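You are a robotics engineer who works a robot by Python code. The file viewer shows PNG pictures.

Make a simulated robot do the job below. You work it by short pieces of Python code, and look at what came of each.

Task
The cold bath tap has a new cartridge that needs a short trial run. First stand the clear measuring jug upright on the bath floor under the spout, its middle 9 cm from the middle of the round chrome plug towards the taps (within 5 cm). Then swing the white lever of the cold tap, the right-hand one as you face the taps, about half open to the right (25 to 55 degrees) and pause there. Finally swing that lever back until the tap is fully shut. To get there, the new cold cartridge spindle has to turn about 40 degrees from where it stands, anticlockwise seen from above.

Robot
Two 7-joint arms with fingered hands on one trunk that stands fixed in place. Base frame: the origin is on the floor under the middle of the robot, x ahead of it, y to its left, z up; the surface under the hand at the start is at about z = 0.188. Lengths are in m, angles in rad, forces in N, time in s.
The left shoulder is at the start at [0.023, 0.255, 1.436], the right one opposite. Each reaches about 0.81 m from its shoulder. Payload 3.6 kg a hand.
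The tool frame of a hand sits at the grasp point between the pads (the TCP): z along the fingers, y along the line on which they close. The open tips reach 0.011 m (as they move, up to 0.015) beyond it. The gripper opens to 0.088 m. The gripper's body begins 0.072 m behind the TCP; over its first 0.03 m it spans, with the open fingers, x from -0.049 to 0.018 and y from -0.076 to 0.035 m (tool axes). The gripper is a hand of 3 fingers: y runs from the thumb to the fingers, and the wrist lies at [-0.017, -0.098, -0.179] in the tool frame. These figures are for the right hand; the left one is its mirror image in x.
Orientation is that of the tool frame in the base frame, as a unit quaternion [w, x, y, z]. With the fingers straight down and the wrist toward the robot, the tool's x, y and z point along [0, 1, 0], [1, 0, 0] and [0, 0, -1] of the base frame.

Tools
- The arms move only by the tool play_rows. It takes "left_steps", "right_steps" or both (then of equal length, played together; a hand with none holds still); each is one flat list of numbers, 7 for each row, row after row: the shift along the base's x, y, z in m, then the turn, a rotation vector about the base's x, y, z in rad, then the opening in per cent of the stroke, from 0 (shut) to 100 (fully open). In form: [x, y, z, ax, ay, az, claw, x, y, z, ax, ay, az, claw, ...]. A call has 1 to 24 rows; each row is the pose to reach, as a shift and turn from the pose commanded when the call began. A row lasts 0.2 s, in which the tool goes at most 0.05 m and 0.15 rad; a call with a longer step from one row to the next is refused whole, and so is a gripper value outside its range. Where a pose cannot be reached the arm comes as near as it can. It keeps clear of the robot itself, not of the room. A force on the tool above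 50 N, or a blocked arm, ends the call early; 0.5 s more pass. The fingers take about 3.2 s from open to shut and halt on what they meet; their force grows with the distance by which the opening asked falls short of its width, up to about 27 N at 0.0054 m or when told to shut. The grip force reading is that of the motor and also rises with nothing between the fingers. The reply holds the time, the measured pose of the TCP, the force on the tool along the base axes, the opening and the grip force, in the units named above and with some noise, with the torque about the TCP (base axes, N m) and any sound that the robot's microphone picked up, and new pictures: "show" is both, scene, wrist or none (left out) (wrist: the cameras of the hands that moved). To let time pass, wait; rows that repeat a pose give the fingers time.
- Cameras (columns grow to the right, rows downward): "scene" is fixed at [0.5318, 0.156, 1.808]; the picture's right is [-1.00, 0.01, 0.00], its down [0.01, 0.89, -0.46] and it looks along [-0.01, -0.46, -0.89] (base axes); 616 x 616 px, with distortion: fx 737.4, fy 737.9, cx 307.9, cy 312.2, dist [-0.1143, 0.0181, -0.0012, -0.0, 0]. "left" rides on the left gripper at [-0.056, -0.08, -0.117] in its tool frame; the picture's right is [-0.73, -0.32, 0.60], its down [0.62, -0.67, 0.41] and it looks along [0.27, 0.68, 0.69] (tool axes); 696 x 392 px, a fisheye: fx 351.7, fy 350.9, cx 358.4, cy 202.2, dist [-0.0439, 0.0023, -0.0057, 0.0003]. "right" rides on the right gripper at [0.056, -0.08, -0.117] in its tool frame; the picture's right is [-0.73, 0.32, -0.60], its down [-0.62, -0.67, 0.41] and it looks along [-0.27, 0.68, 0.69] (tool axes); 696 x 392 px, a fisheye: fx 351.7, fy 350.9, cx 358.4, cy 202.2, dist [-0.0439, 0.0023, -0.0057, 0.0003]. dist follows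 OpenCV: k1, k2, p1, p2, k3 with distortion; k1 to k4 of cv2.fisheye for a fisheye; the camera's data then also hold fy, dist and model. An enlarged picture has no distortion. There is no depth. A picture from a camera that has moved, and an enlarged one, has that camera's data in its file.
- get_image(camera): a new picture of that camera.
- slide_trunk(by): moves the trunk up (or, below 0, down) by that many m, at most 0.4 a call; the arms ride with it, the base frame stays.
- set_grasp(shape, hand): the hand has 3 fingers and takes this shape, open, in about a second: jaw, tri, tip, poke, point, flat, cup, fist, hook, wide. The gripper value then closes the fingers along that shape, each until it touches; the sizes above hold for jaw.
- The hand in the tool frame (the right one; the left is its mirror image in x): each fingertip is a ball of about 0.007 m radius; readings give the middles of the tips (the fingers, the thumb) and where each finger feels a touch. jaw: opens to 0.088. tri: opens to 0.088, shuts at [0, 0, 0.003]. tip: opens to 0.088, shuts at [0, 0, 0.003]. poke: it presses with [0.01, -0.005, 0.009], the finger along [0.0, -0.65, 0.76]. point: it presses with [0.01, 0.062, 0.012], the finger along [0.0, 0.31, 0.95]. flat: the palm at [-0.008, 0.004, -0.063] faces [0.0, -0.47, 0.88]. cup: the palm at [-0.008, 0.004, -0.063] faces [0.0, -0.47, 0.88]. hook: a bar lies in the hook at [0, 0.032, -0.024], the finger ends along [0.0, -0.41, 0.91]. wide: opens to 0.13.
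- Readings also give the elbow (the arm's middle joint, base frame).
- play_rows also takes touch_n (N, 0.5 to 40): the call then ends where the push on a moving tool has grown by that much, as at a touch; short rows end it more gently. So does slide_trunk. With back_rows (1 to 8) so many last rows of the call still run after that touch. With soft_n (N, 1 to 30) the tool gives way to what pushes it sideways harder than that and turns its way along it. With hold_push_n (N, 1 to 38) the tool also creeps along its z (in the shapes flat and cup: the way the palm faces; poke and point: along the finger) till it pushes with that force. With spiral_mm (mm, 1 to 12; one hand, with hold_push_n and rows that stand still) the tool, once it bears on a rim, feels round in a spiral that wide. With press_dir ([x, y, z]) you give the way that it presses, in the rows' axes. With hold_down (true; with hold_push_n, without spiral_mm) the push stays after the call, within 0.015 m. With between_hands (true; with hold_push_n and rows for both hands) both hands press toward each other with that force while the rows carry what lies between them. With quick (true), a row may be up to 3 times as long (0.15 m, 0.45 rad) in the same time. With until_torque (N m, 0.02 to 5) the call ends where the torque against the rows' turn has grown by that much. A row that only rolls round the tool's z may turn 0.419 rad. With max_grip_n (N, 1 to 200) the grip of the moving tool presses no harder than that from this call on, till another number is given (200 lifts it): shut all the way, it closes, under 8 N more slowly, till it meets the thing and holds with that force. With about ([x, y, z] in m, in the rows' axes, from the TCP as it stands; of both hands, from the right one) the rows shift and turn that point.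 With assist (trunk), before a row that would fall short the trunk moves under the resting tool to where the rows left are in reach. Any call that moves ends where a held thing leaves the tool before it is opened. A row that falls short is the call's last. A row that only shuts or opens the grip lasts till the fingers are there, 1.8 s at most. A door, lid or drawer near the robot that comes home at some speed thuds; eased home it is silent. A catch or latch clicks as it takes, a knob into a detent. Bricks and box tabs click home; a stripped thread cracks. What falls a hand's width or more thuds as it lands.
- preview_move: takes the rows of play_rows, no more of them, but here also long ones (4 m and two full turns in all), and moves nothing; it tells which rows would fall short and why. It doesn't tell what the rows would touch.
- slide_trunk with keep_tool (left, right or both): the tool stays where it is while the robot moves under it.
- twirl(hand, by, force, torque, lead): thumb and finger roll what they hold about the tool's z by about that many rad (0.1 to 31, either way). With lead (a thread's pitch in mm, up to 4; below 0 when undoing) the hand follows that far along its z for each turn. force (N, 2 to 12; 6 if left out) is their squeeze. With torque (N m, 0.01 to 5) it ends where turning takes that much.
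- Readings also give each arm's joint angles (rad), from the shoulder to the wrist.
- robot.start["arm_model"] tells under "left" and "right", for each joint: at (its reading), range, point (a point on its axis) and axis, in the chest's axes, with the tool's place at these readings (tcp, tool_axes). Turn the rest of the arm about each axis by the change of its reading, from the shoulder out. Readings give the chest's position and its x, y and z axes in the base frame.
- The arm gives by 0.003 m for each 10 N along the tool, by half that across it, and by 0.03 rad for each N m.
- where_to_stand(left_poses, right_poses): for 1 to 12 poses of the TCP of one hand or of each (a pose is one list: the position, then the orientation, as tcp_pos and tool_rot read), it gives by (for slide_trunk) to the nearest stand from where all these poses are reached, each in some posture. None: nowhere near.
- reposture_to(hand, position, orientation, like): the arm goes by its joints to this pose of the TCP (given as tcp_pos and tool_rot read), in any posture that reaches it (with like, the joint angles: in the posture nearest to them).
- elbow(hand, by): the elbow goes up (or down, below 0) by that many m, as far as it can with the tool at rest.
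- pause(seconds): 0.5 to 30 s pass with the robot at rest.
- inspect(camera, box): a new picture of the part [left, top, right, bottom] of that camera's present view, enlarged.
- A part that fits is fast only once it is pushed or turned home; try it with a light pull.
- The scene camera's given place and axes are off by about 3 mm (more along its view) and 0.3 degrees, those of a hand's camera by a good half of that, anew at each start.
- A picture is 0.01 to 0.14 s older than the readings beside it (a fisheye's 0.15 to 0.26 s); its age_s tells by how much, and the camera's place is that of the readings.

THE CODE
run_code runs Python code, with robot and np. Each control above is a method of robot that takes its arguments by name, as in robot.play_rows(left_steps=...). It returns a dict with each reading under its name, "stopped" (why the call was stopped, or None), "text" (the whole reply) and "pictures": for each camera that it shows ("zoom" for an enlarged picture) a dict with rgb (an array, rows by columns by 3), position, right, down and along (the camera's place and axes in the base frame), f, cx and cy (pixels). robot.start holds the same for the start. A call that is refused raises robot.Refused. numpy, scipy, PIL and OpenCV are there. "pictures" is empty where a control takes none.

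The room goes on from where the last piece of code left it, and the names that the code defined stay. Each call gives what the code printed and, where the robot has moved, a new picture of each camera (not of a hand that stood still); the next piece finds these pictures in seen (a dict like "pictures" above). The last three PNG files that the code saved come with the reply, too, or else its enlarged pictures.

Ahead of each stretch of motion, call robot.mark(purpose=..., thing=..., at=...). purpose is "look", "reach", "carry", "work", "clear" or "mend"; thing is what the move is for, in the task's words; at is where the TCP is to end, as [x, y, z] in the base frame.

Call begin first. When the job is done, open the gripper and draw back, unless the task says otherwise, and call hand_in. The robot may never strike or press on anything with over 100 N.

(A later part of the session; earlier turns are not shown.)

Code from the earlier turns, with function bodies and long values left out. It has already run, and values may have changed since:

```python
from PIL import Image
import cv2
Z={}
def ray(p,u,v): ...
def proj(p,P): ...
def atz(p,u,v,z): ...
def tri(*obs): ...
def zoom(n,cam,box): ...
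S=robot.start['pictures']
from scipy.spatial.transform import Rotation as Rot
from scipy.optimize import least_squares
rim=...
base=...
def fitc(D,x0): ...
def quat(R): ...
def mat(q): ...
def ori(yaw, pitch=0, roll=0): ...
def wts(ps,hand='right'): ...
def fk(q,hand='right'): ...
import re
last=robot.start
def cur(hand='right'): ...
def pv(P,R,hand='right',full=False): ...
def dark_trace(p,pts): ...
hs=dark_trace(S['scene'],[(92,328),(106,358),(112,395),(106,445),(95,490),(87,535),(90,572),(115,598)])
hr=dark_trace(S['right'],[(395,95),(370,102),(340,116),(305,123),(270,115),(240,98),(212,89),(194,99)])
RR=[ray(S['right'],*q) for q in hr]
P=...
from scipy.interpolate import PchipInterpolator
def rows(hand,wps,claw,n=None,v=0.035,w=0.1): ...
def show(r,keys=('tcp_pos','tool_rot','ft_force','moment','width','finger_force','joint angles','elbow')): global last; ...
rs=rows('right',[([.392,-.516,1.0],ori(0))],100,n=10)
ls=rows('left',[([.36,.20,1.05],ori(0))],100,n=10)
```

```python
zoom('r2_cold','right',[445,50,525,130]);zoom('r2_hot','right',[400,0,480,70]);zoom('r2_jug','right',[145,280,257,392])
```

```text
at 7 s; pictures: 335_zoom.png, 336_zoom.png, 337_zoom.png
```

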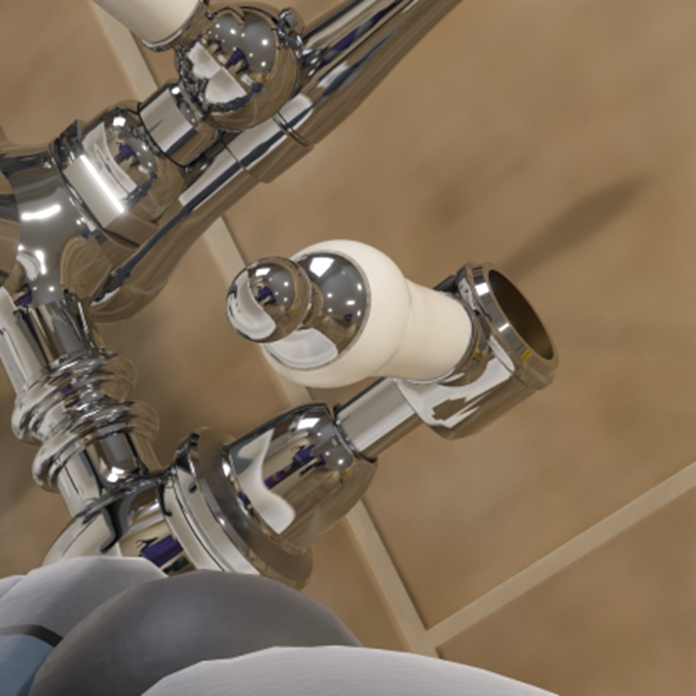

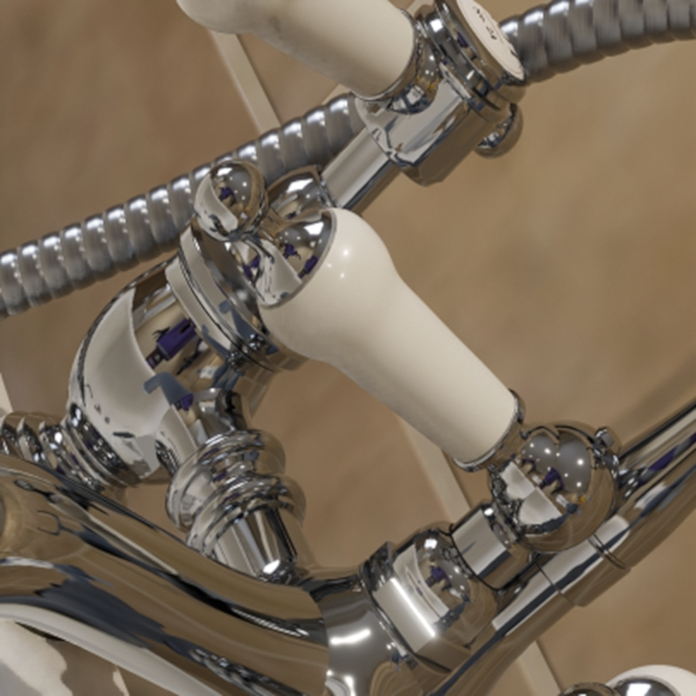

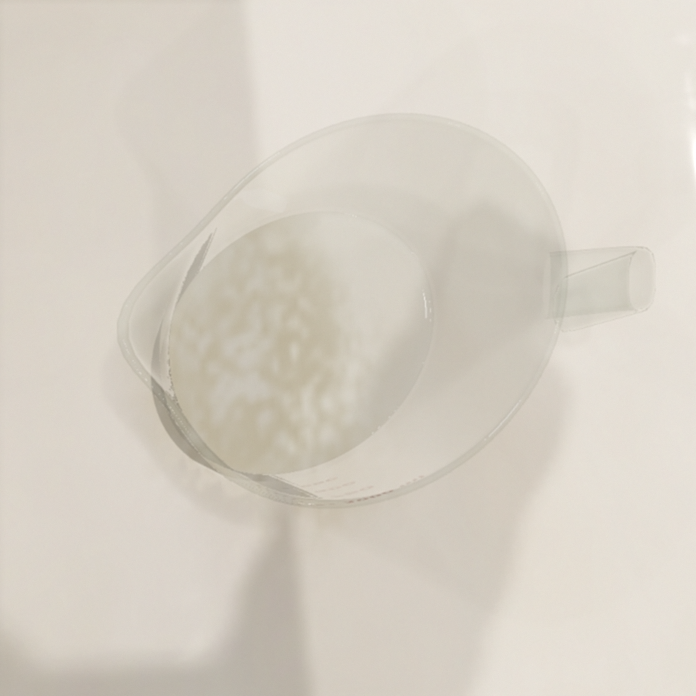

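```python
print('cold ball',tri((Z['cold'],510,388),(Z['r2_cold'],268,299)))
print('cold hub top',tri((Z['cold'],194,174),(Z['r2_cold'],520,315)))
print('hot cap',tri((Z['hot'],152,149),(Z['r2_hot'],488,22)))
print('div ball',tri((Z['taps'],295,451),(Z['r2_hot'],231,200)))
rim['r2_jug']=[(400,113),(330,126),(470,128),(530,170),(562,230),(550,360),(500,432),(430,485),(350,507),(275,158)]
print('rim',fitc(rim,[.39,-.52,.32,.056]))
print('rim r',fitc({k:rim[k] for k in ('r_jug','r2_jug')},[.39,-.52,.32,.056]))
print('rim sr',fitc({k:rim[k] for k in ('jug','r2_jug')},[.39,-.52,.32,.056]))
robot.mark(purpose='reach',thing='clear measuring jug',at=[.392,-.516,.44])
show(robot.set_grasp(shape='wide',hand='right'))
show(robot.slide_trunk(by=-0.285))
```

```text
cold ball (array([ 0.699 , -0.567 ,  0.7369]), [0.0011, 0.0011])
cold hub top (array([ 0.7739, -0.6215,  0.7462]), [0.0012, 0.0012])
hot cap (array([ 0.9008, -0.4937,  0.7514]), [0.0017, 0.0017])
div ball (array([ 0.8023, -0.4754,  0.72  ]), [0.0018, 0.0018])
rim (array([ 0.3948, -0.5191,  0.3318,  0.0595]), np.float64(0.004899505326218925))
rim r (array([ 0.4011, -0.5241,  0.3164,  0.0605]), np.float64(0.0011125551180299759))
rim sr (array([ 0.3944, -0.5188,  0.3394,  0.0588]), np.float64(0.0036282514266186283))
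t: 8.0
left_tcp_pos: [0.3597, 0.2019, 0.7817]
left_tool_rot: [-0.002, 0.707, 0.707, 0.001]
left_ft_force: [0.2, -0.2, -0.1]
left_moment: [0.04, -0.01, 0.02]
left_width: 0.0875
left_finger_force: 0.1
left_shape: jaw
left_fingertips: [[-0.0097, 0.0507, 0.0023], [0.0098, 0.051, 0.0033], [-0.0002, -0.0512, 0.0009]]
left_joint angles: [-0.096, 0.419, -0.386, 2.368, -0.045, -1.431, 0.567]
left_elbow: [0.0311, 0.3729, 0.8735]
right_tcp_pos: [0.3908, -0.5138, 0.732]
right_tool_rot: [-0.001, 0.707, 0.708, 0.0]
right_ft_force: [0.0, -0.2, 0.6]
right_moment: [0.0, -0.04, 0.0]
right_width: 0.1293
right_finger_force: 0.0
right_shape: wide
right_fingertips: [[0.0095, 0.0723, -0.0112], [-0.0101, 0.0716, -0.0109], [0.0003, -0.071, -0.0123]]
right_joint angles: [-0.375, 1.279, -0.087, 1.726, 0.876, -0.421, 0.433]
right_elbow: [0.05, -0.5577, 1.0678]
trunk travel left (down, up): [-0.307, 0.45]
chest position: [0.0494, -0.0008, 1.1641]
chest axes: [[0.992, 0.0001, -0.1261], [0.0, 1.0, 0.0009], [0.1261, -0.0009, 0.992]]
t: 12.1
left_tcp_pos: [0.3516, 0.2024, 0.4549]
left_tool_rot: [-0.068, 0.703, 0.705, -0.068]
left_ft_force: [0.5, 0.9, -0.2]
left_moment: [0.01, -0.01, 0.02]
left_width: 0.0875
left_finger_force: 0.1
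left_shape: jaw
left_fingertips: [[-0.0097, 0.0507, 0.0023], [0.0098, 0.051, 0.0033], [-0.0002, -0.0512, 0.0009]]
left_joint angles: [-0.194, 0.337, -0.325, 2.501, -0.15, -1.37, 0.475]
left_elbow: [0.0319, 0.349, 0.6213]
right_tcp_pos: [0.392, -0.5133, 0.4467]
right_tool_rot: [-0.003, 0.707, 0.708, 0.0]
right_ft_force: [-0.2, 0.6, 0.6]
right_moment: [0.03, -0.03, 0.02]
right_width: 0.1297
right_finger_force: 0.1
right_shape: wide
right_fingertips: [[0.0095, 0.0723, -0.0112], [-0.0101, 0.0716, -0.0109], [-0.0001, -0.0723, -0.0129]]
right_joint angles: [-0.784, 1.044, 0.531, 1.965, 0.85, -0.34, 0.286]
right_elbow: [0.0596, -0.5325, 0.802]
trunk travel left (down, up): [-0.022, 0.735]
chest position: [0.1737, -0.0019, 0.8797]
chest axes: [[0.895, 0.0004, -0.446], [0.0, 1.0, 0.0009], [0.446, -0.0008, 0.895]]
at 12 s; pictures: scene, right, left
```

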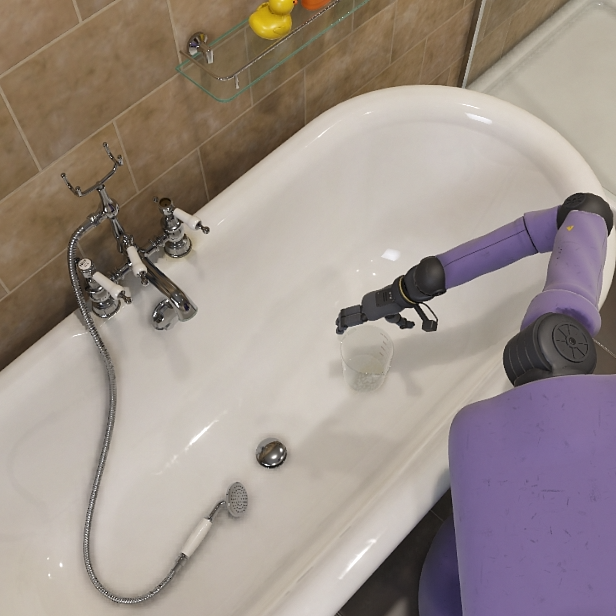

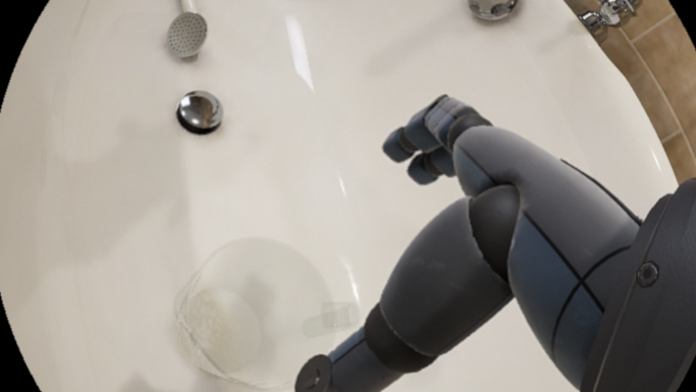

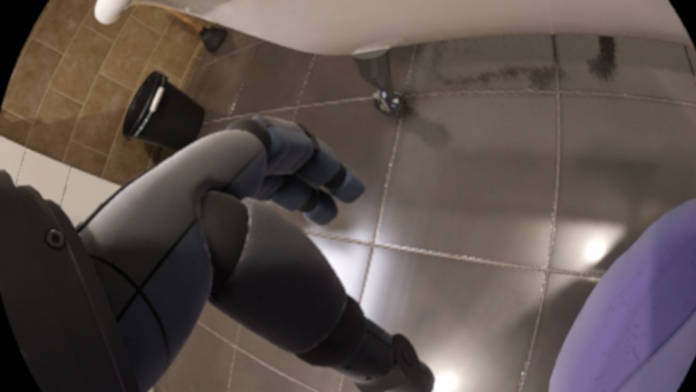

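```python
p=zoom('r3_jug','right',[165,212,365,392]);zoom('r3_plug','right',[160,72,240,152])
def enh(p,name):
    a=p['rgb'].astype(float);g=a-cv2.GaussianBlur(a,(0,0),25);Image.fromarray(np.clip(150+g*6,0,255).astype('uint8')).save(name)
Image.fromarray(p['rgb']).save('a.png');enh(p,'b.png');Image.fromarray(Z['r3_plug']['rgb']).save('c.png');print(p['rgb'].shape)
```

```text
(696, 696, 3)
at 12 s; pictures: a.png, b.png, c.png
```

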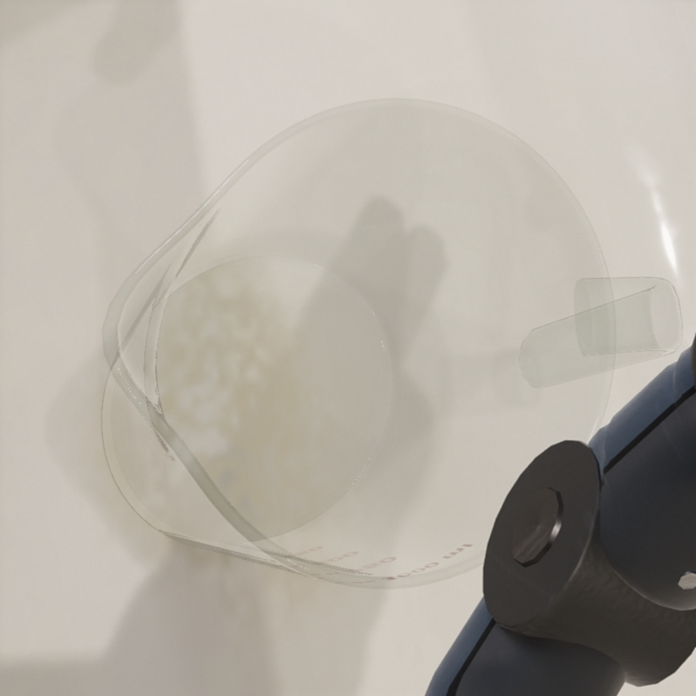

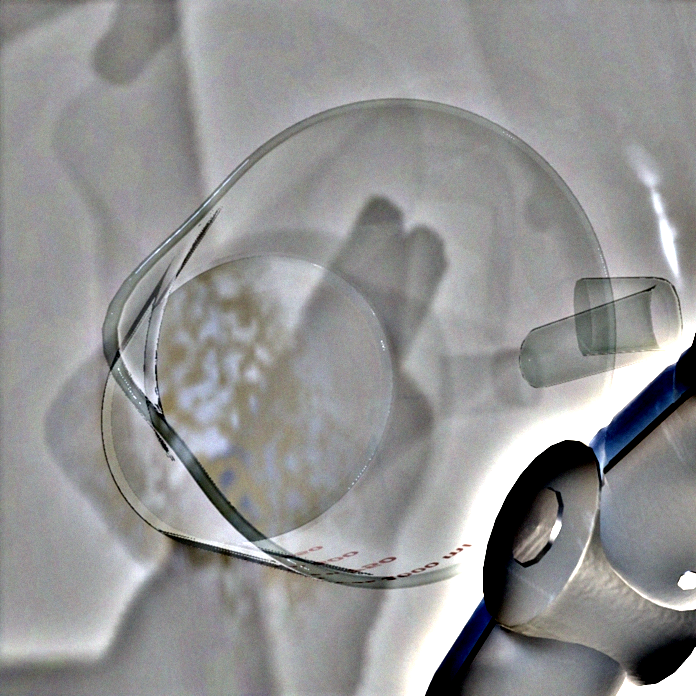

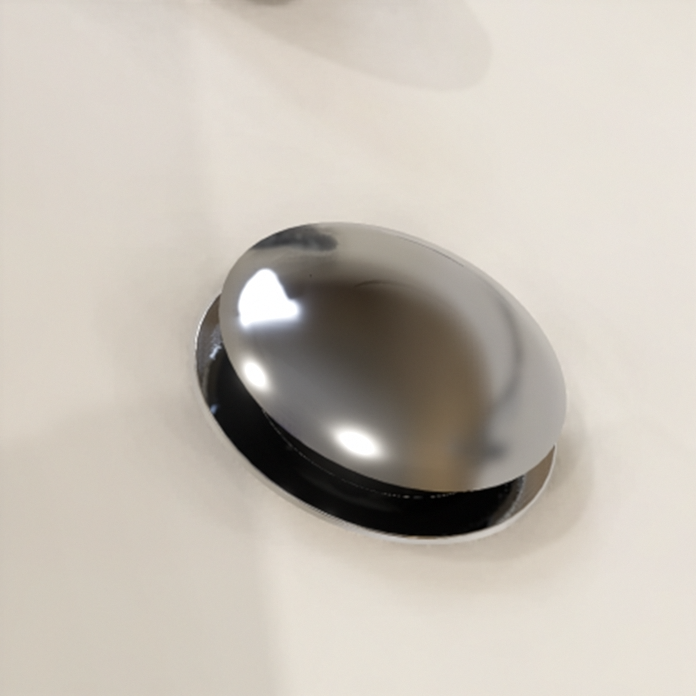

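```python
rim['r3_jug']=[(400,98),(330,107),(280,132),(470,112),(530,146),(575,195),(604,260),(613,370),(450,579),(385,588),(325,580)]
for ks in (rim.keys(),('r_jug','r2_jug','r3_jug'),('jug','r3_jug'),('l_jug','r3_jug'),('r2_jug','r3_jug')):
    print(list(ks),fitc({k:rim[k] for k in ks},[.39,-.52,.32,.056]))
print('plug',tri((Z['plug'],376,194),(Z['r3_plug'],392,358),(Z['l_plug'],426,298),(Z['r_plug'],375,497)))
print(fitc({'r3_plug':[(194,360),(215,440),(300,517),(420,544),(520,515),(558,460)],'plug':[(284,210),(310,268),(378,295),(445,268),(473,200)]},[.61,-.33,.19,.036]))
print(fitc({'r3_jug':[(101,430),(110,470),(135,512),(106,385)],'jug':[(310,516),(250,505),(200,460),(370,500),(405,460)],'l_jug':base['l_jug']},[.39,-.52,.19,.05]))
print(pv([.395,-.519,.30],ori(0),full=True));print(pv([.68,-.40,.30],ori(0),full=True));print(pv([.68,-.40,.30],ori(-15),full=True))
```

```text
['jug', 'r_jug', 'l_jug', 'r2_jug', 'r3_jug'] (array([ 0.3955, -0.5197,  0.332 ,  0.0591]), np.float64(0.005355467227853981))
['r_jug', 'r2_jug', 'r3_jug'] (array([ 0.399 , -0.5226,  0.3265,  0.0594]), np.float64(0.002121145315677253))
['jug', 'r3_jug'] (array([ 0.3938, -0.5189,  0.3379,  0.0576]), np.float64(0.0030674667406088776))
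['l_jug', 'r3_jug'] (array([ 0.3986, -0.5221,  0.324 ,  0.0599]), np.float64(0.0037332691404395463))
['r2_jug', 'r3_jug'] (array([ 0.3993, -0.5231,  0.3264,  0.0595]), np.float64(0.0007910202092314342))
plug (array([ 0.6122, -0.3314,  0.1962]), [0.0041, 0.0041, 0.0039, 0.0039])
(array([ 0.6097, -0.3345,  0.1898,  0.0371]), np.float64(0.006001145974547938))
(array([ 0.3929, -0.5208,  0.186 ,  0.0472]), np.float64(0.004760427918428491))
every row is in reach
right fingertips at the last pose, as now bent (base frame): [[0.467, -0.51, 0.312], [0.467, -0.53, 0.312], [0.323, -0.52, 0.313]]
every row is in reach
right fingertips at the last pose, as now bent (base frame): [[0.752, -0.391, 0.312], [0.752, -0.411, 0.312], [0.608, -0.401, 0.313]]
every row is in reach
right fingertips at the last pose, as now bent (base frame): [[0.752, -0.41, 0.312], [0.747, -0.429, 0.312], [0.61, -0.382, 0.313]]
at 12 s; pictures: scene
```

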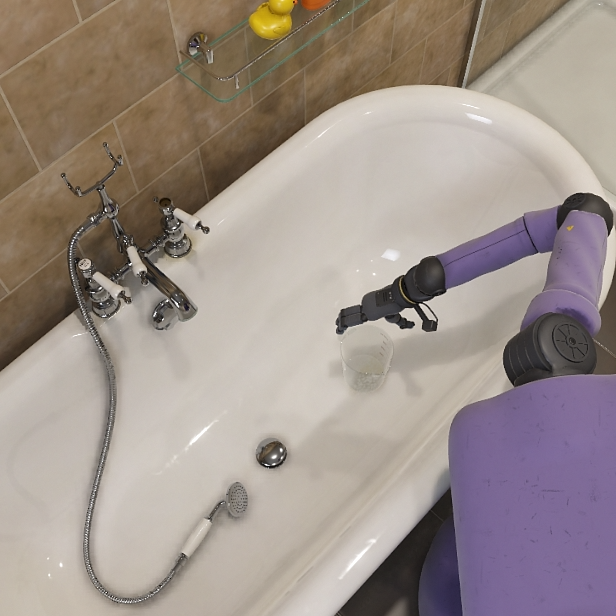

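```python
def show(r):
    global last
    last={**last,**r}
    print('\n'.join(l for l in r['text'].split('\n') if not l.startswith(('left','chest axes','trunk tr'))));print()
    return r
def go(wps,claw,n=None,v=.035,w=.1,**kw):
    return show(robot.play_rows(right_steps=rows('right',wps,claw,n,v,w),**kw))
robot.mark(purpose='reach',thing='clear measuring jug',at=[.398,-.522,.30])
go([([.398,-.522,.332],ori(0))],100,n=7)
zoom('s4','scene',[310,280,450,420]);zoom('r4','right',[230,92,530,392])
```

```text
t: 13.9
right_tcp_pos: [0.3972, -0.5218, 0.3321]
right_tool_rot: [0.003, 0.708, 0.707, 0.0]
right_ft_force: [0.3, 0.2, 0.1]
right_moment: [-0.01, 0.02, 0.01]
right_width: 0.1297
right_finger_force: 0.0
right_shape: wide
right_fingertips: [[0.0095, 0.0723, -0.0112], [-0.0101, 0.0716, -0.0109], [-0.0001, -0.0723, -0.0129]]
right_joint angles: [-0.243, 1.026, -0.091, 1.546, 0.796, -0.129, 0.23]
right_elbow: [0.1052, -0.5223, 0.728]
right joints allow a turn about the tool's z of: [4.538, -0.175]
chest position: [0.1738, -0.0019, 0.8796]
at 14 s; pictures: scene, right, 348_zoom.png, 349_zoom.png
```

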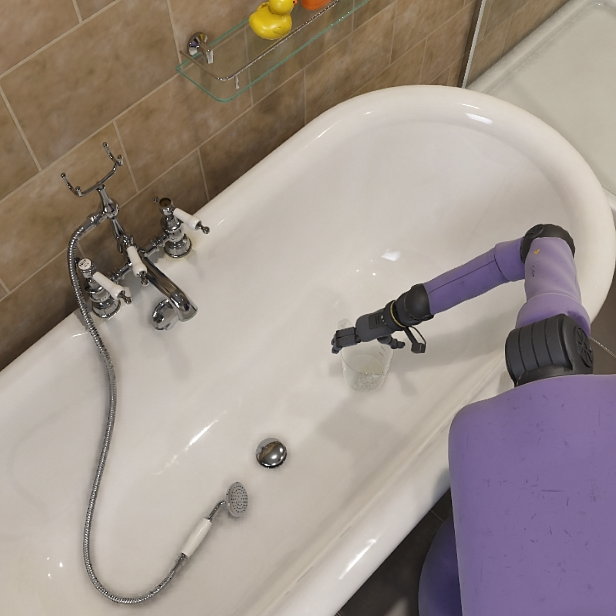

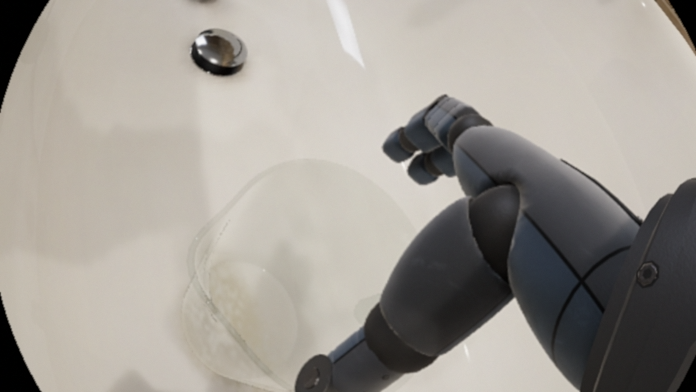

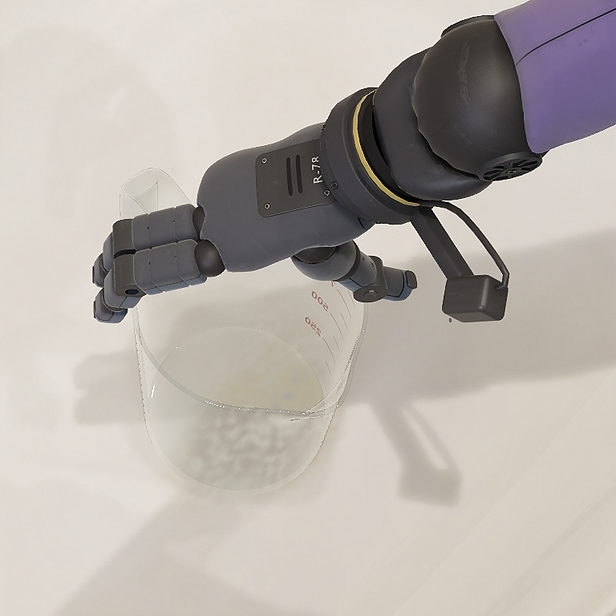

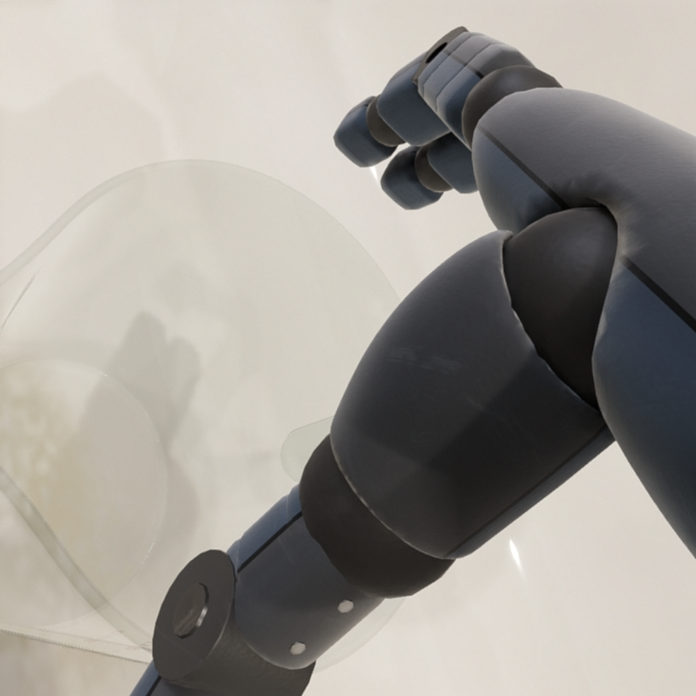

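```python
rim['r4']=[(190,159),(140,167),(95,188),(250,168),(310,198),(360,244),(393,292),(385,612),(345,657)]
print(fitc({k:rim[k] for k in ('r2_jug','r3_jug','r4')},[.39,-.52,.32,.056]))
print(fitc({k:rim[k] for k in ('r3_jug','r4')},[.39,-.52,.32,.056]))
G=np.array([.3425,-.522,.307])
robot.mark(purpose='reach',thing='clear measuring jug',at=G.tolist())
rs=np.array(rows('right',[([.375,-.522,.340],ori(0,1.5)),([.348,-.522,.332],ori(0,3.5)),(G,ori(0,4))],(100,32),n=11)).reshape(-1,7)
print(robot.preview_move(right_steps=rs.ravel().tolist())['text'])
show(robot.play_rows(right_steps=rs.ravel().tolist()))
zoom('s5','scene',[320,285,460,425]);zoom('r5','right',[200,92,500,392])
```

```text
(array([ 0.3994, -0.5237,  0.326 ,  0.0594]), np.float64(0.0015300608137568047))
(array([ 0.3995, -0.5242,  0.3258,  0.0595]), np.float64(0.0012546509778115847))
every row is in reach
right fingertips at the last pose, as now bent (base frame): [[0.414, -0.513, 0.323], [0.414, -0.533, 0.323], [0.27, -0.523, 0.315]]
t: 17.3
right_tcp_pos: [0.3437, -0.5232, 0.3066]
right_tool_rot: [0.025, 0.705, 0.708, 0.023]
right_ft_force: [1.1, -0.6, -0.1]
right_moment: [-0.01, 0.0, 0.02]
right_width: 0.0392
right_finger_force: 0.2
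right_shape: wide
right_fingertips: [[0.0102, 0.0283, 0.0041], [-0.0095, 0.0282, 0.0046], [-0.0001, -0.0288, 0.0027]]
right_joint angles: [-0.339, 0.962, -0.117, 1.463, 0.74, 0.101, 0.222]
right_elbow: [0.0795, -0.5096, 0.7256]
right joints allow a turn about the tool's z of: [1.047, -4.712]
chest position: [0.1737, -0.0019, 0.8796]
at 17 s; pictures: scene, right, 353_zoom.png, 354_zoom.png
```

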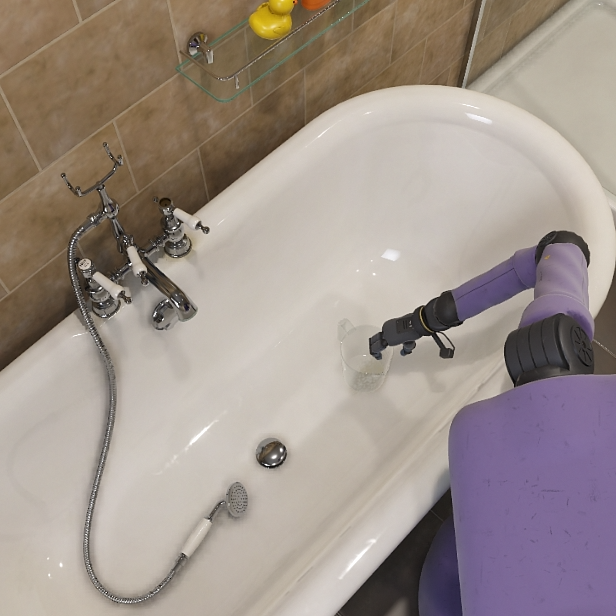

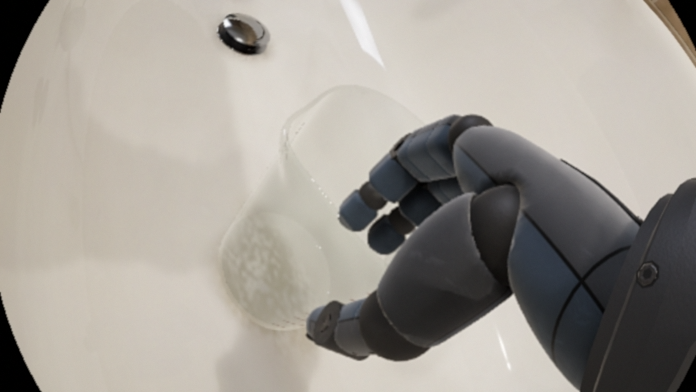

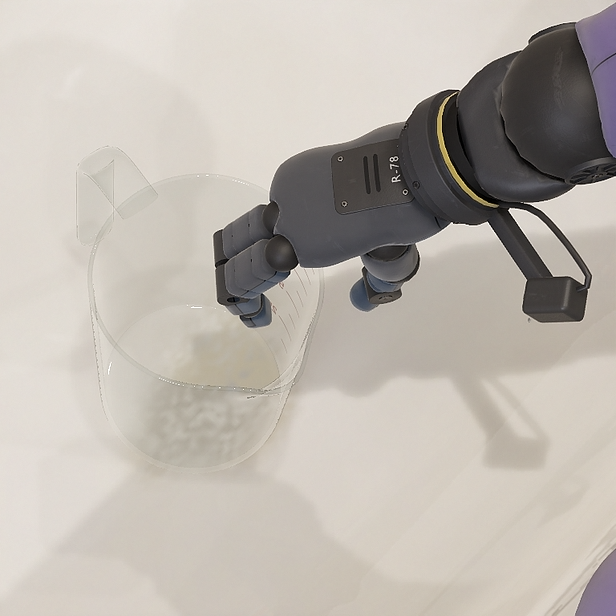

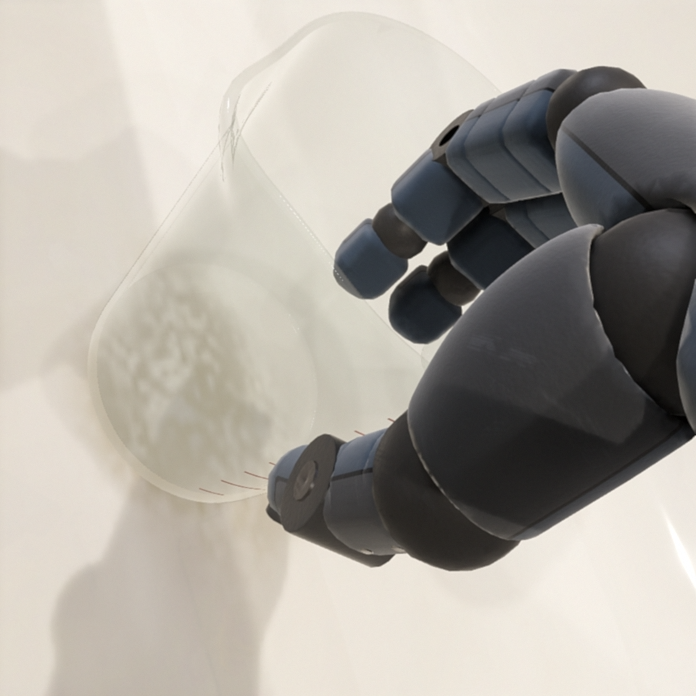

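```python
show(robot.play_rows(right_steps=[0,0,0,0,0,0,0]))
robot.mark(purpose='carry',thing='clear measuring jug',at=[.352,-.519,.352])
go([([.352,-.519,.352],None)],0,n=5)
zoom('s6','scene',[315,275,455,415]);zoom('r6','right',[190,62,490,362])
```

```text
t: 19.2
right_tcp_pos: [0.3434, -0.5231, 0.3066]
right_tool_rot: [0.025, 0.705, 0.708, 0.022]
right_ft_force: [0.0, -0.4, 0.2]
right_mean force: [0.02, 0.01, 0.04]
right_moment: [-0.01, -0.02, 0.04]
right_width: 0.0
right_finger_force: 27.1
right_shape: wide
right_fingertips: [[0.0102, 0.0048, 0.0039], [-0.0096, 0.0054, 0.0037], [0.0, -0.0077, 0.0015]]
right_touch: [[0.0109, 0.0003, 0.003], [-0.0099, -0.0001, 0.0025], [-0.0008, -0.0027, 0.0039]]
right_joint angles: [-0.339, 0.96, -0.113, 1.464, 0.74, 0.099, 0.222]
right_elbow: [0.078, -0.5092, 0.7259]
right joints allow a turn about the tool's z of: [1.047, -4.712]
chest position: [0.1737, -0.0019, 0.8796]

t: 20.7
right_tcp_pos: [0.3515, -0.5177, 0.3523]
right_tool_rot: [0.025, 0.705, 0.708, 0.023]
right_ft_force: [0.3, -0.3, -1.3]
right_moment: [-0.01, 0.08, 0.0]
right_width: 0.0
right_finger_force: 26.5
right_shape: wide
right_fingertips: [[0.0102, 0.0048, 0.0039], [-0.0096, 0.0054, 0.0037], [-0.001, -0.0074, 0.0016]]
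right_touch: [[0.0095, 0.0011, 0.0031], [-0.0101, 0.0006, 0.0029], [0.0006, -0.0033, 0.0029]]
right_joint angles: [-0.522, 0.958, 0.12, 1.662, 0.745, -0.024, 0.215]
right_elbow: [0.0559, -0.5121, 0.7513]
right joints allow a turn about the tool's z of: [1.047, -4.538]
chest position: [0.1738, -0.002, 0.8796]
at 21 s; pictures: scene, right, 358_zoom.png, 359_zoom.png
```

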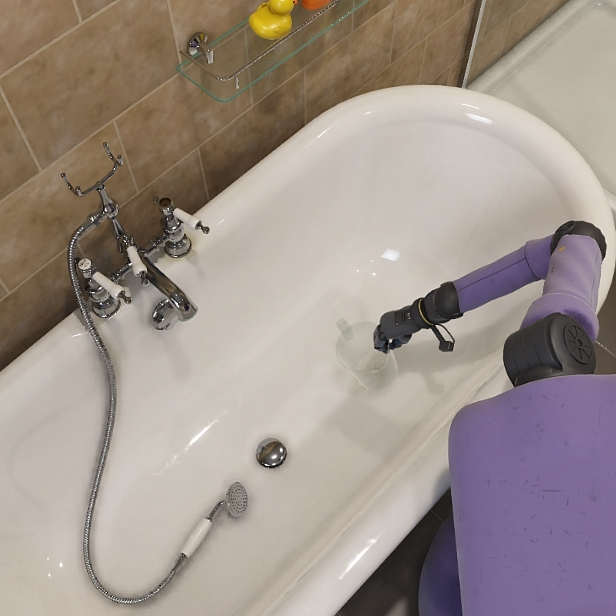

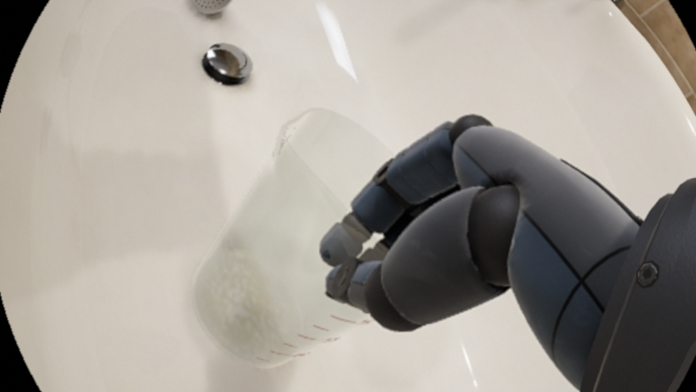

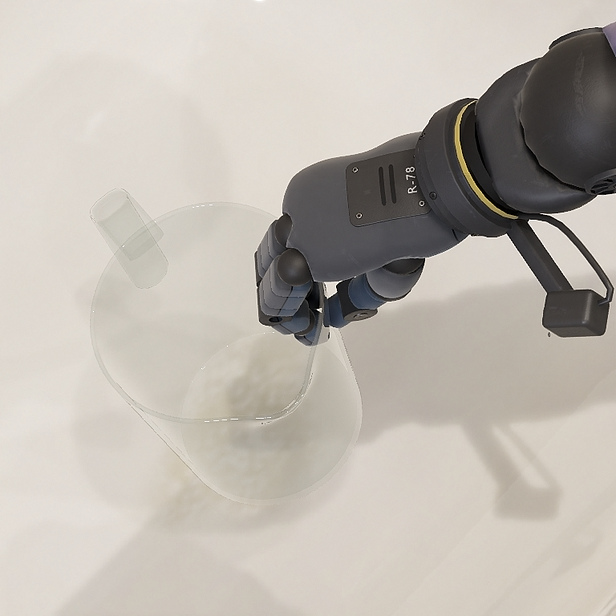

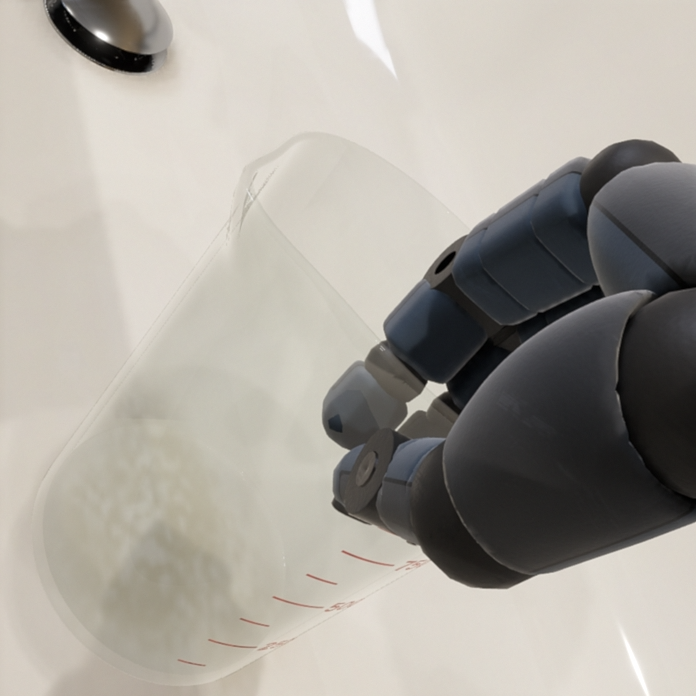

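```python
def fitjug(rimobs,baseobs,x0,H=.136,rr=.0594,rb=.0485):
    def res(x):
        a=np.array([x[3],x[4],1.]);a/=np.linalg.norm(a);out=[]
        for D,c,r in ((rimobs,x[:3],rr),(baseobs,x[:3]-H*a,rb)):
            for k in D:
                for u,v in D[k]:
                    o,d=ray(Z[k],u,v);P=o+d*((c-o)@a)/(d@a);out.append(np.linalg.norm(P-c)-r)
        return np.array(out)
    s=least_squares(res,x0);x=s.x;a=np.array([x[3],x[4],1.]);a/=np.linalg.norm(a)
    print('rim c',x[:3],'base c',x[:3]-H*a,'tilt deg x,y',np.degrees(np.arctan(x[3:])),'res',np.abs(s.fun).max().round(4));return x[:3],a
fitjug({'s5':[(87,275),(100,330),(140,372),(215,173),(160,181),(105,222),(265,188)],'r5':[(355,11),(320,22),(400,22),(450,50),(495,90),(310,240),(280,197)]},{'s5':[(200,473),(150,460),(250,458),(120,430)],'r5':[(88,365),(105,435),(160,487),(220,502),(100,315)]},[.4,-.52,.33,0,0])
c,a=fitjug({'s6':[(90,315),(100,365),(135,405),(210,202),(165,213),(105,268),(260,209)],'r6':[(310,132),(350,141),(400,167),(460,220),(330,285),(290,233)]},{'s6':[(265,505),(220,492),(320,485),(355,445),(362,405)],'r6':[(33,520),(45,590),(90,650),(170,686),(220,680)]},[.4,-.52,.35,.3,0])
```

```text
rim c [ 0.3929 -0.522   0.3307] base c [ 0.3911 -0.5205  0.1947] tilt deg x,y [ 0.7679 -0.6213] res 0.0047
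rim c [ 0.4044 -0.5155  0.36  ] base c [ 0.364  -0.5134  0.2302] tilt deg x,y [17.3087 -0.9157] res 0.0033
at 21 s; pictures: none, as the robot has not moved
```

```python
robot.mark(purpose='carry',thing='clear measuring jug',at=[.626,-.403,.307])
wp=[([.49,-.475,.36],ori(0,16)),([.60,-.42,.35],ori(0,22)),([.626,-.403,.332],ori(0,22))]
print(robot.preview_move(right_steps=rows('right',wp,0,n=14))['text'])
go(wp,0,n=14)
zoom('s7','scene',[180,335,320,475]);zoom('r7','right',[150,52,490,392])
```

```text
every row is in reach
right fingertips at the last pose, as now bent (base frame): [[0.632, -0.394, 0.331], [0.632, -0.414, 0.331], [0.62, -0.404, 0.328]]
t: 23.4
right_tcp_pos: [0.5632, -0.4461, 0.3583]
right_tool_rot: [0.129, 0.696, 0.696, 0.125]
right_ft_force: [0.2, 0.1, -1.9]
right_moment: [0.02, 0.13, 0.02]
right_width: 0.0
right_finger_force: 26.8
right_shape: wide
right_fingertips: [[0.0102, 0.0048, 0.0039], [-0.0096, 0.0054, 0.0037], [-0.001, -0.0074, 0.0016]]
right_touch: [[0.0101, 0.0009, 0.002], [-0.0102, 0.0011, 0.0025], [-0.0003, -0.0031, 0.004]]
right_joint angles: [0.188, 0.677, -0.099, 1.468, 0.574, -0.148, 0.105]
right_elbow: [0.1519, -0.4498, 0.6291]
right joints allow a turn about the tool's z of: [0.873, -4.887]
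the right forearm leant on something, up to 41 N
chest position: [0.1738, -0.0005, 0.8794]
hardest press of base, trunk or arm so far: 38 N
stops so far: 1
stopped in row 12 (right hand): the arm was blocked (forearm on something outside); the commanded pose is now the measured one
at 23 s; hardest press of base, trunk or arm so far: 38 N; pictures: scene, right, 363_zoom.png, 364_zoom.png
```

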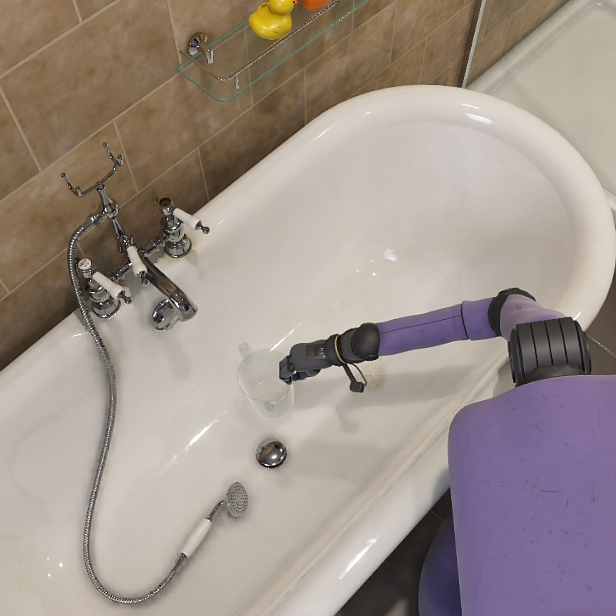

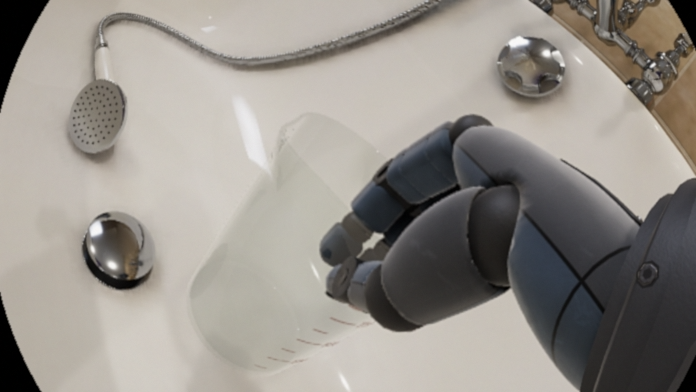

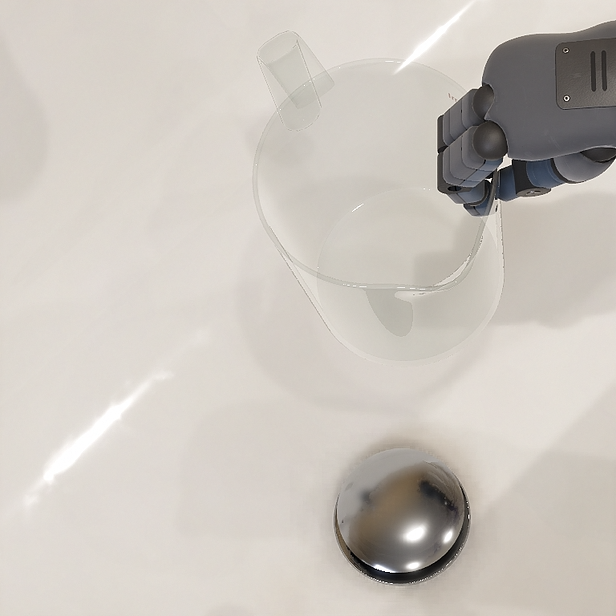

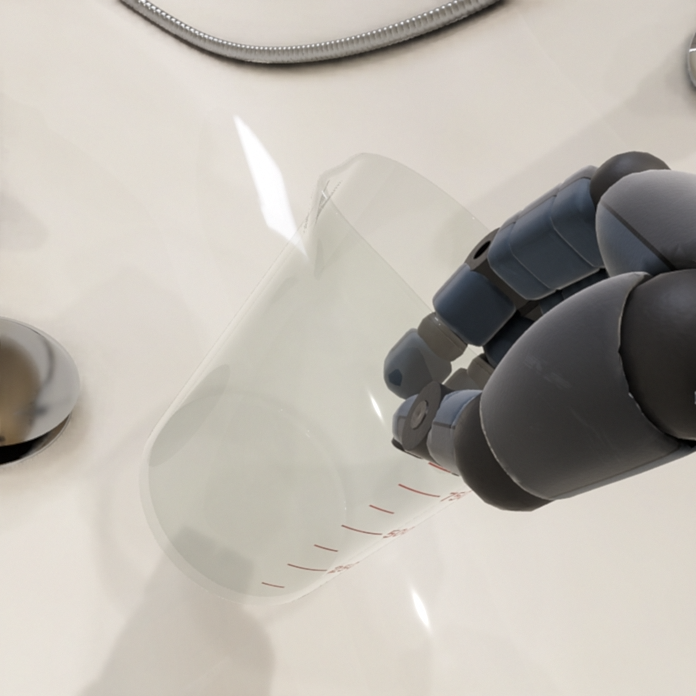

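```python
robot.mark(purpose='mend',thing='clear measuring jug',at=list(map(float,cur()[0])))
show(robot.elbow(hand='right',by=0.10))
c,a=fitjug({'s7':[(252,175),(262,225),(300,268),(372,58),(330,68),(268,122),(430,68)],'r7':[(365,153),(400,161),(440,184),(485,226),(385,288),(350,243)]},{'s7':[(405,365),(360,354),(460,348),(497,305),(505,270)],'r7':[(139,485),(150,545),(190,588),(250,605),(300,596)]},[.62,-.44,.38,0,0])
```

```text
t: 26.2
right_tcp_pos: [0.5631, -0.4471, 0.3567]
right_tool_rot: [0.13, 0.696, 0.695, 0.125]
right_ft_force: [-0.5, 0.4, -0.8]
right_moment: [-0.01, 0.12, -0.02]
right_width: 0.0
right_finger_force: 27.1
right_shape: wide
right_fingertips: [[0.0102, 0.0048, 0.0039], [-0.0096, 0.0054, 0.0037], [-0.001, -0.0074, 0.0016]]
right_touch: [[0.0102, 0.0006, 0.0022], [-0.0095, 0.0011, 0.0028], [-0.0001, -0.0033, 0.0038]]
right_joint angles: [0.524, 1.073, -0.909, 1.466, -1.052, -0.387, 2.272]
right_elbow: [0.2191, -0.5183, 0.7048]
right hand out of reach, approached as far as the arm can: row 1
the right forearm leant on something, up to 10 N
chest position: [0.1739, -0.0003, 0.8805]
hardest press of base, trunk or arm so far: 38 N
stops so far: 1

rim c [ 0.6108 -0.4429  0.377 ] base c [ 0.6049 -0.4434  0.2411] tilt deg x,y [2.5042 0.1813] res 0.0036
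at 26 s; hardest press of base, trunk or arm so far: 38 N; pictures: scene
```

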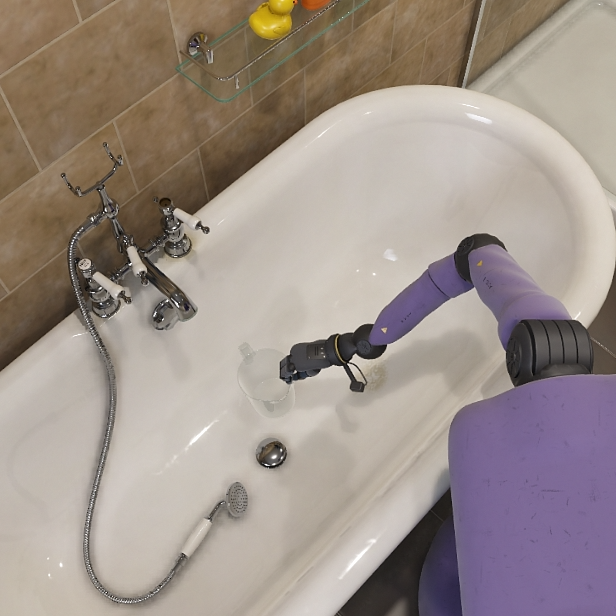

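```python
def armpts(r=None):
    r=r or last
    _,_,pts=fk(r['right_joint angles']);C=np.array(r['chest axes']).T
    return pts@C.T+np.array(r['chest position'])
def rimclear():
    P=armpts();L=np.vstack([np.linspace(P[1],P[3],15),np.linspace(P[3],P[5],15)])
    s=(L[:,0]-L[:,1])/2**.5
    print('arm axis to rim',np.hypot(s-.36,L[:,2]-.58).min().round(3),'(touch at 0.08)')
robot.mark(purpose='carry',thing='clear measuring jug',at=[.630,-.404,.310])
go([([.615,-.413,.345],ori(0,22.5)),([.630,-.404,.326],ori(0,23))],0,n=7)
rimclear()
zoom('s8','scene',[180,335,320,475]);zoom('r8','right',[100,52,440,392])
```

```text
t: 28.1
right_tcp_pos: [0.6293, -0.4044, 0.3257]
right_tool_rot: [0.14, 0.693, 0.693, 0.142]
right_ft_force: [-0.4, -0.3, -1.5]
right_moment: [-0.01, 0.07, -0.05]
right_width: 0.0
right_finger_force: 27.2
right_shape: wide
right_fingertips: [[0.0102, 0.0048, 0.0039], [-0.0096, 0.0054, 0.0037], [-0.001, -0.0074, 0.0016]]
right_touch: [[0.0104, 0.0009, 0.0024], [-0.0096, 0.001, 0.0023], [0.0001, -0.0031, 0.0044]]
right_joint angles: [0.691, 0.805, -0.911, 1.185, -1.143, -0.307, 2.238]
right_elbow: [0.2607, -0.4644, 0.6514]
right joints allow a turn about the tool's z of: [3.491, 0.0]
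chest position: [0.175, -0.0006, 0.8805]
hardest press of base, trunk or arm so far: 38 N
stops so far: 1

arm axis to rim 0.161 (touch at 0.08)
at 28 s; hardest press of base, trunk or arm so far: 38 N; pictures: scene, right, 369_zoom.png, 370_zoom.png
```

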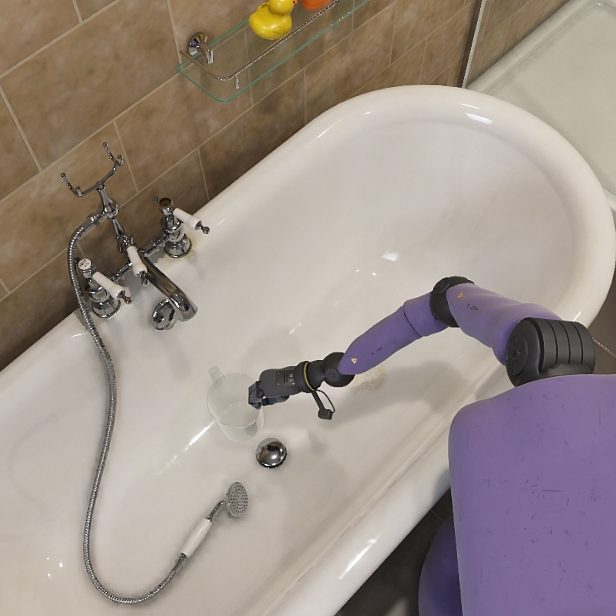

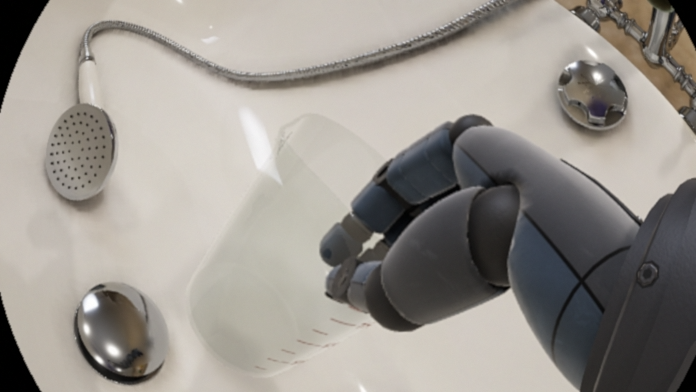

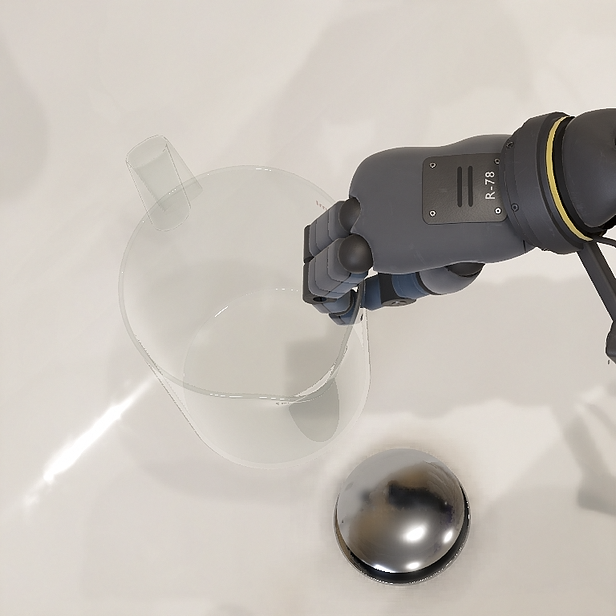

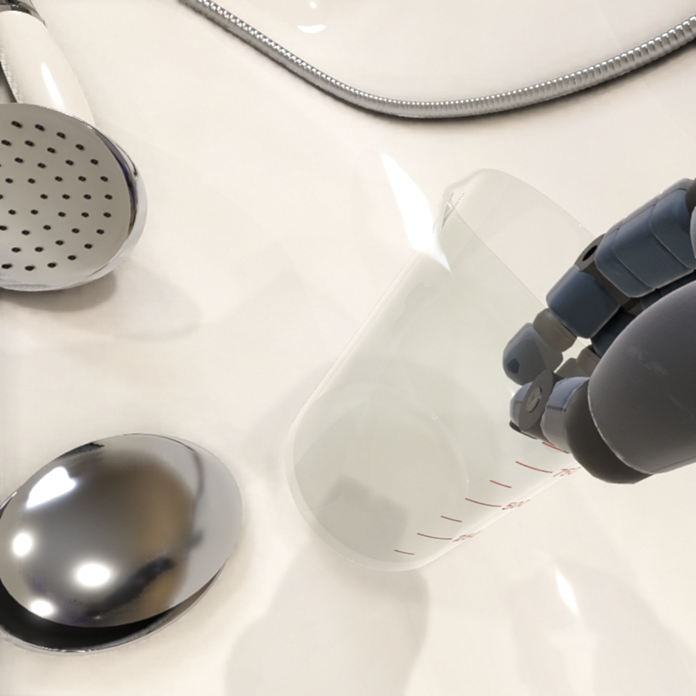

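```python
c,a=fitjug({'s8':[(118,285),(128,335),(165,377),(245,165),(200,175),(135,230),(300,176)],'r8':[(487,169),(520,179),(555,202),(585,230),(510,288),(480,246)]},{'s8':[(270,470),(225,458),(325,452),(362,412),(370,375)],'r8':[(285,458),(298,512),(335,555),(385,571),(420,566)]},[.68,-.40,.34,0,0])
b=c-.136*a;print('from plug',b[:2]-[.608,-.332],np.linalg.norm(b[:2]-[.608,-.332]))
if np.linalg.norm(b[:2]-[.608,-.332])>.092:
    p,R=cur()
    go([([p[0],p[1],.305],None)],0,n=7,touch_n=2.5)
    rimclear()
```

```text
rim c [ 0.678  -0.4008  0.3457] base c [ 0.6753 -0.3985  0.2097] tilt deg x,y [ 1.1567 -0.9571] res 0.0027
from plug [ 0.0673 -0.0665] 0.09462035420248216
t: 30.0
right_tcp_pos: [0.6292, -0.404, 0.3082]
right_tool_rot: [0.142, 0.693, 0.693, 0.141]
right_ft_force: [-0.1, 0.5, -0.6]
right_moment: [-0.01, 0.02, 0.0]
right_width: 0.0
right_finger_force: 27.0
right_shape: wide
right_fingertips: [[0.0104, 0.0037, 0.0036], [-0.0096, 0.004, 0.0044], [0.0003, -0.0075, 0.002]]
right_touch: [[0.0097, 0.0, 0.0031], [-0.0098, -0.0003, 0.0028], [0.0003, -0.0041, 0.0041]]
right_joint angles: [0.684, 0.745, -0.876, 1.091, -1.349, -0.281, 2.4]
right_elbow: [0.2604, -0.4485, 0.6424]
right joints allow a turn about the tool's z of: [3.316, 0.0]
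chest position: [0.175, -0.0005, 0.8804]
hardest press of base, trunk or arm so far: 38 N
stops so far: 1
stopped in row 7 (right hand): the force on the tool changed by as much as was asked; the commanded pose now lies on the row's line, as far along as the tool got

arm axis to rim 0.149 (touch at 0.08)
at 30 s; hardest press of base, trunk or arm so far: 38 N; pictures: scene, right
```

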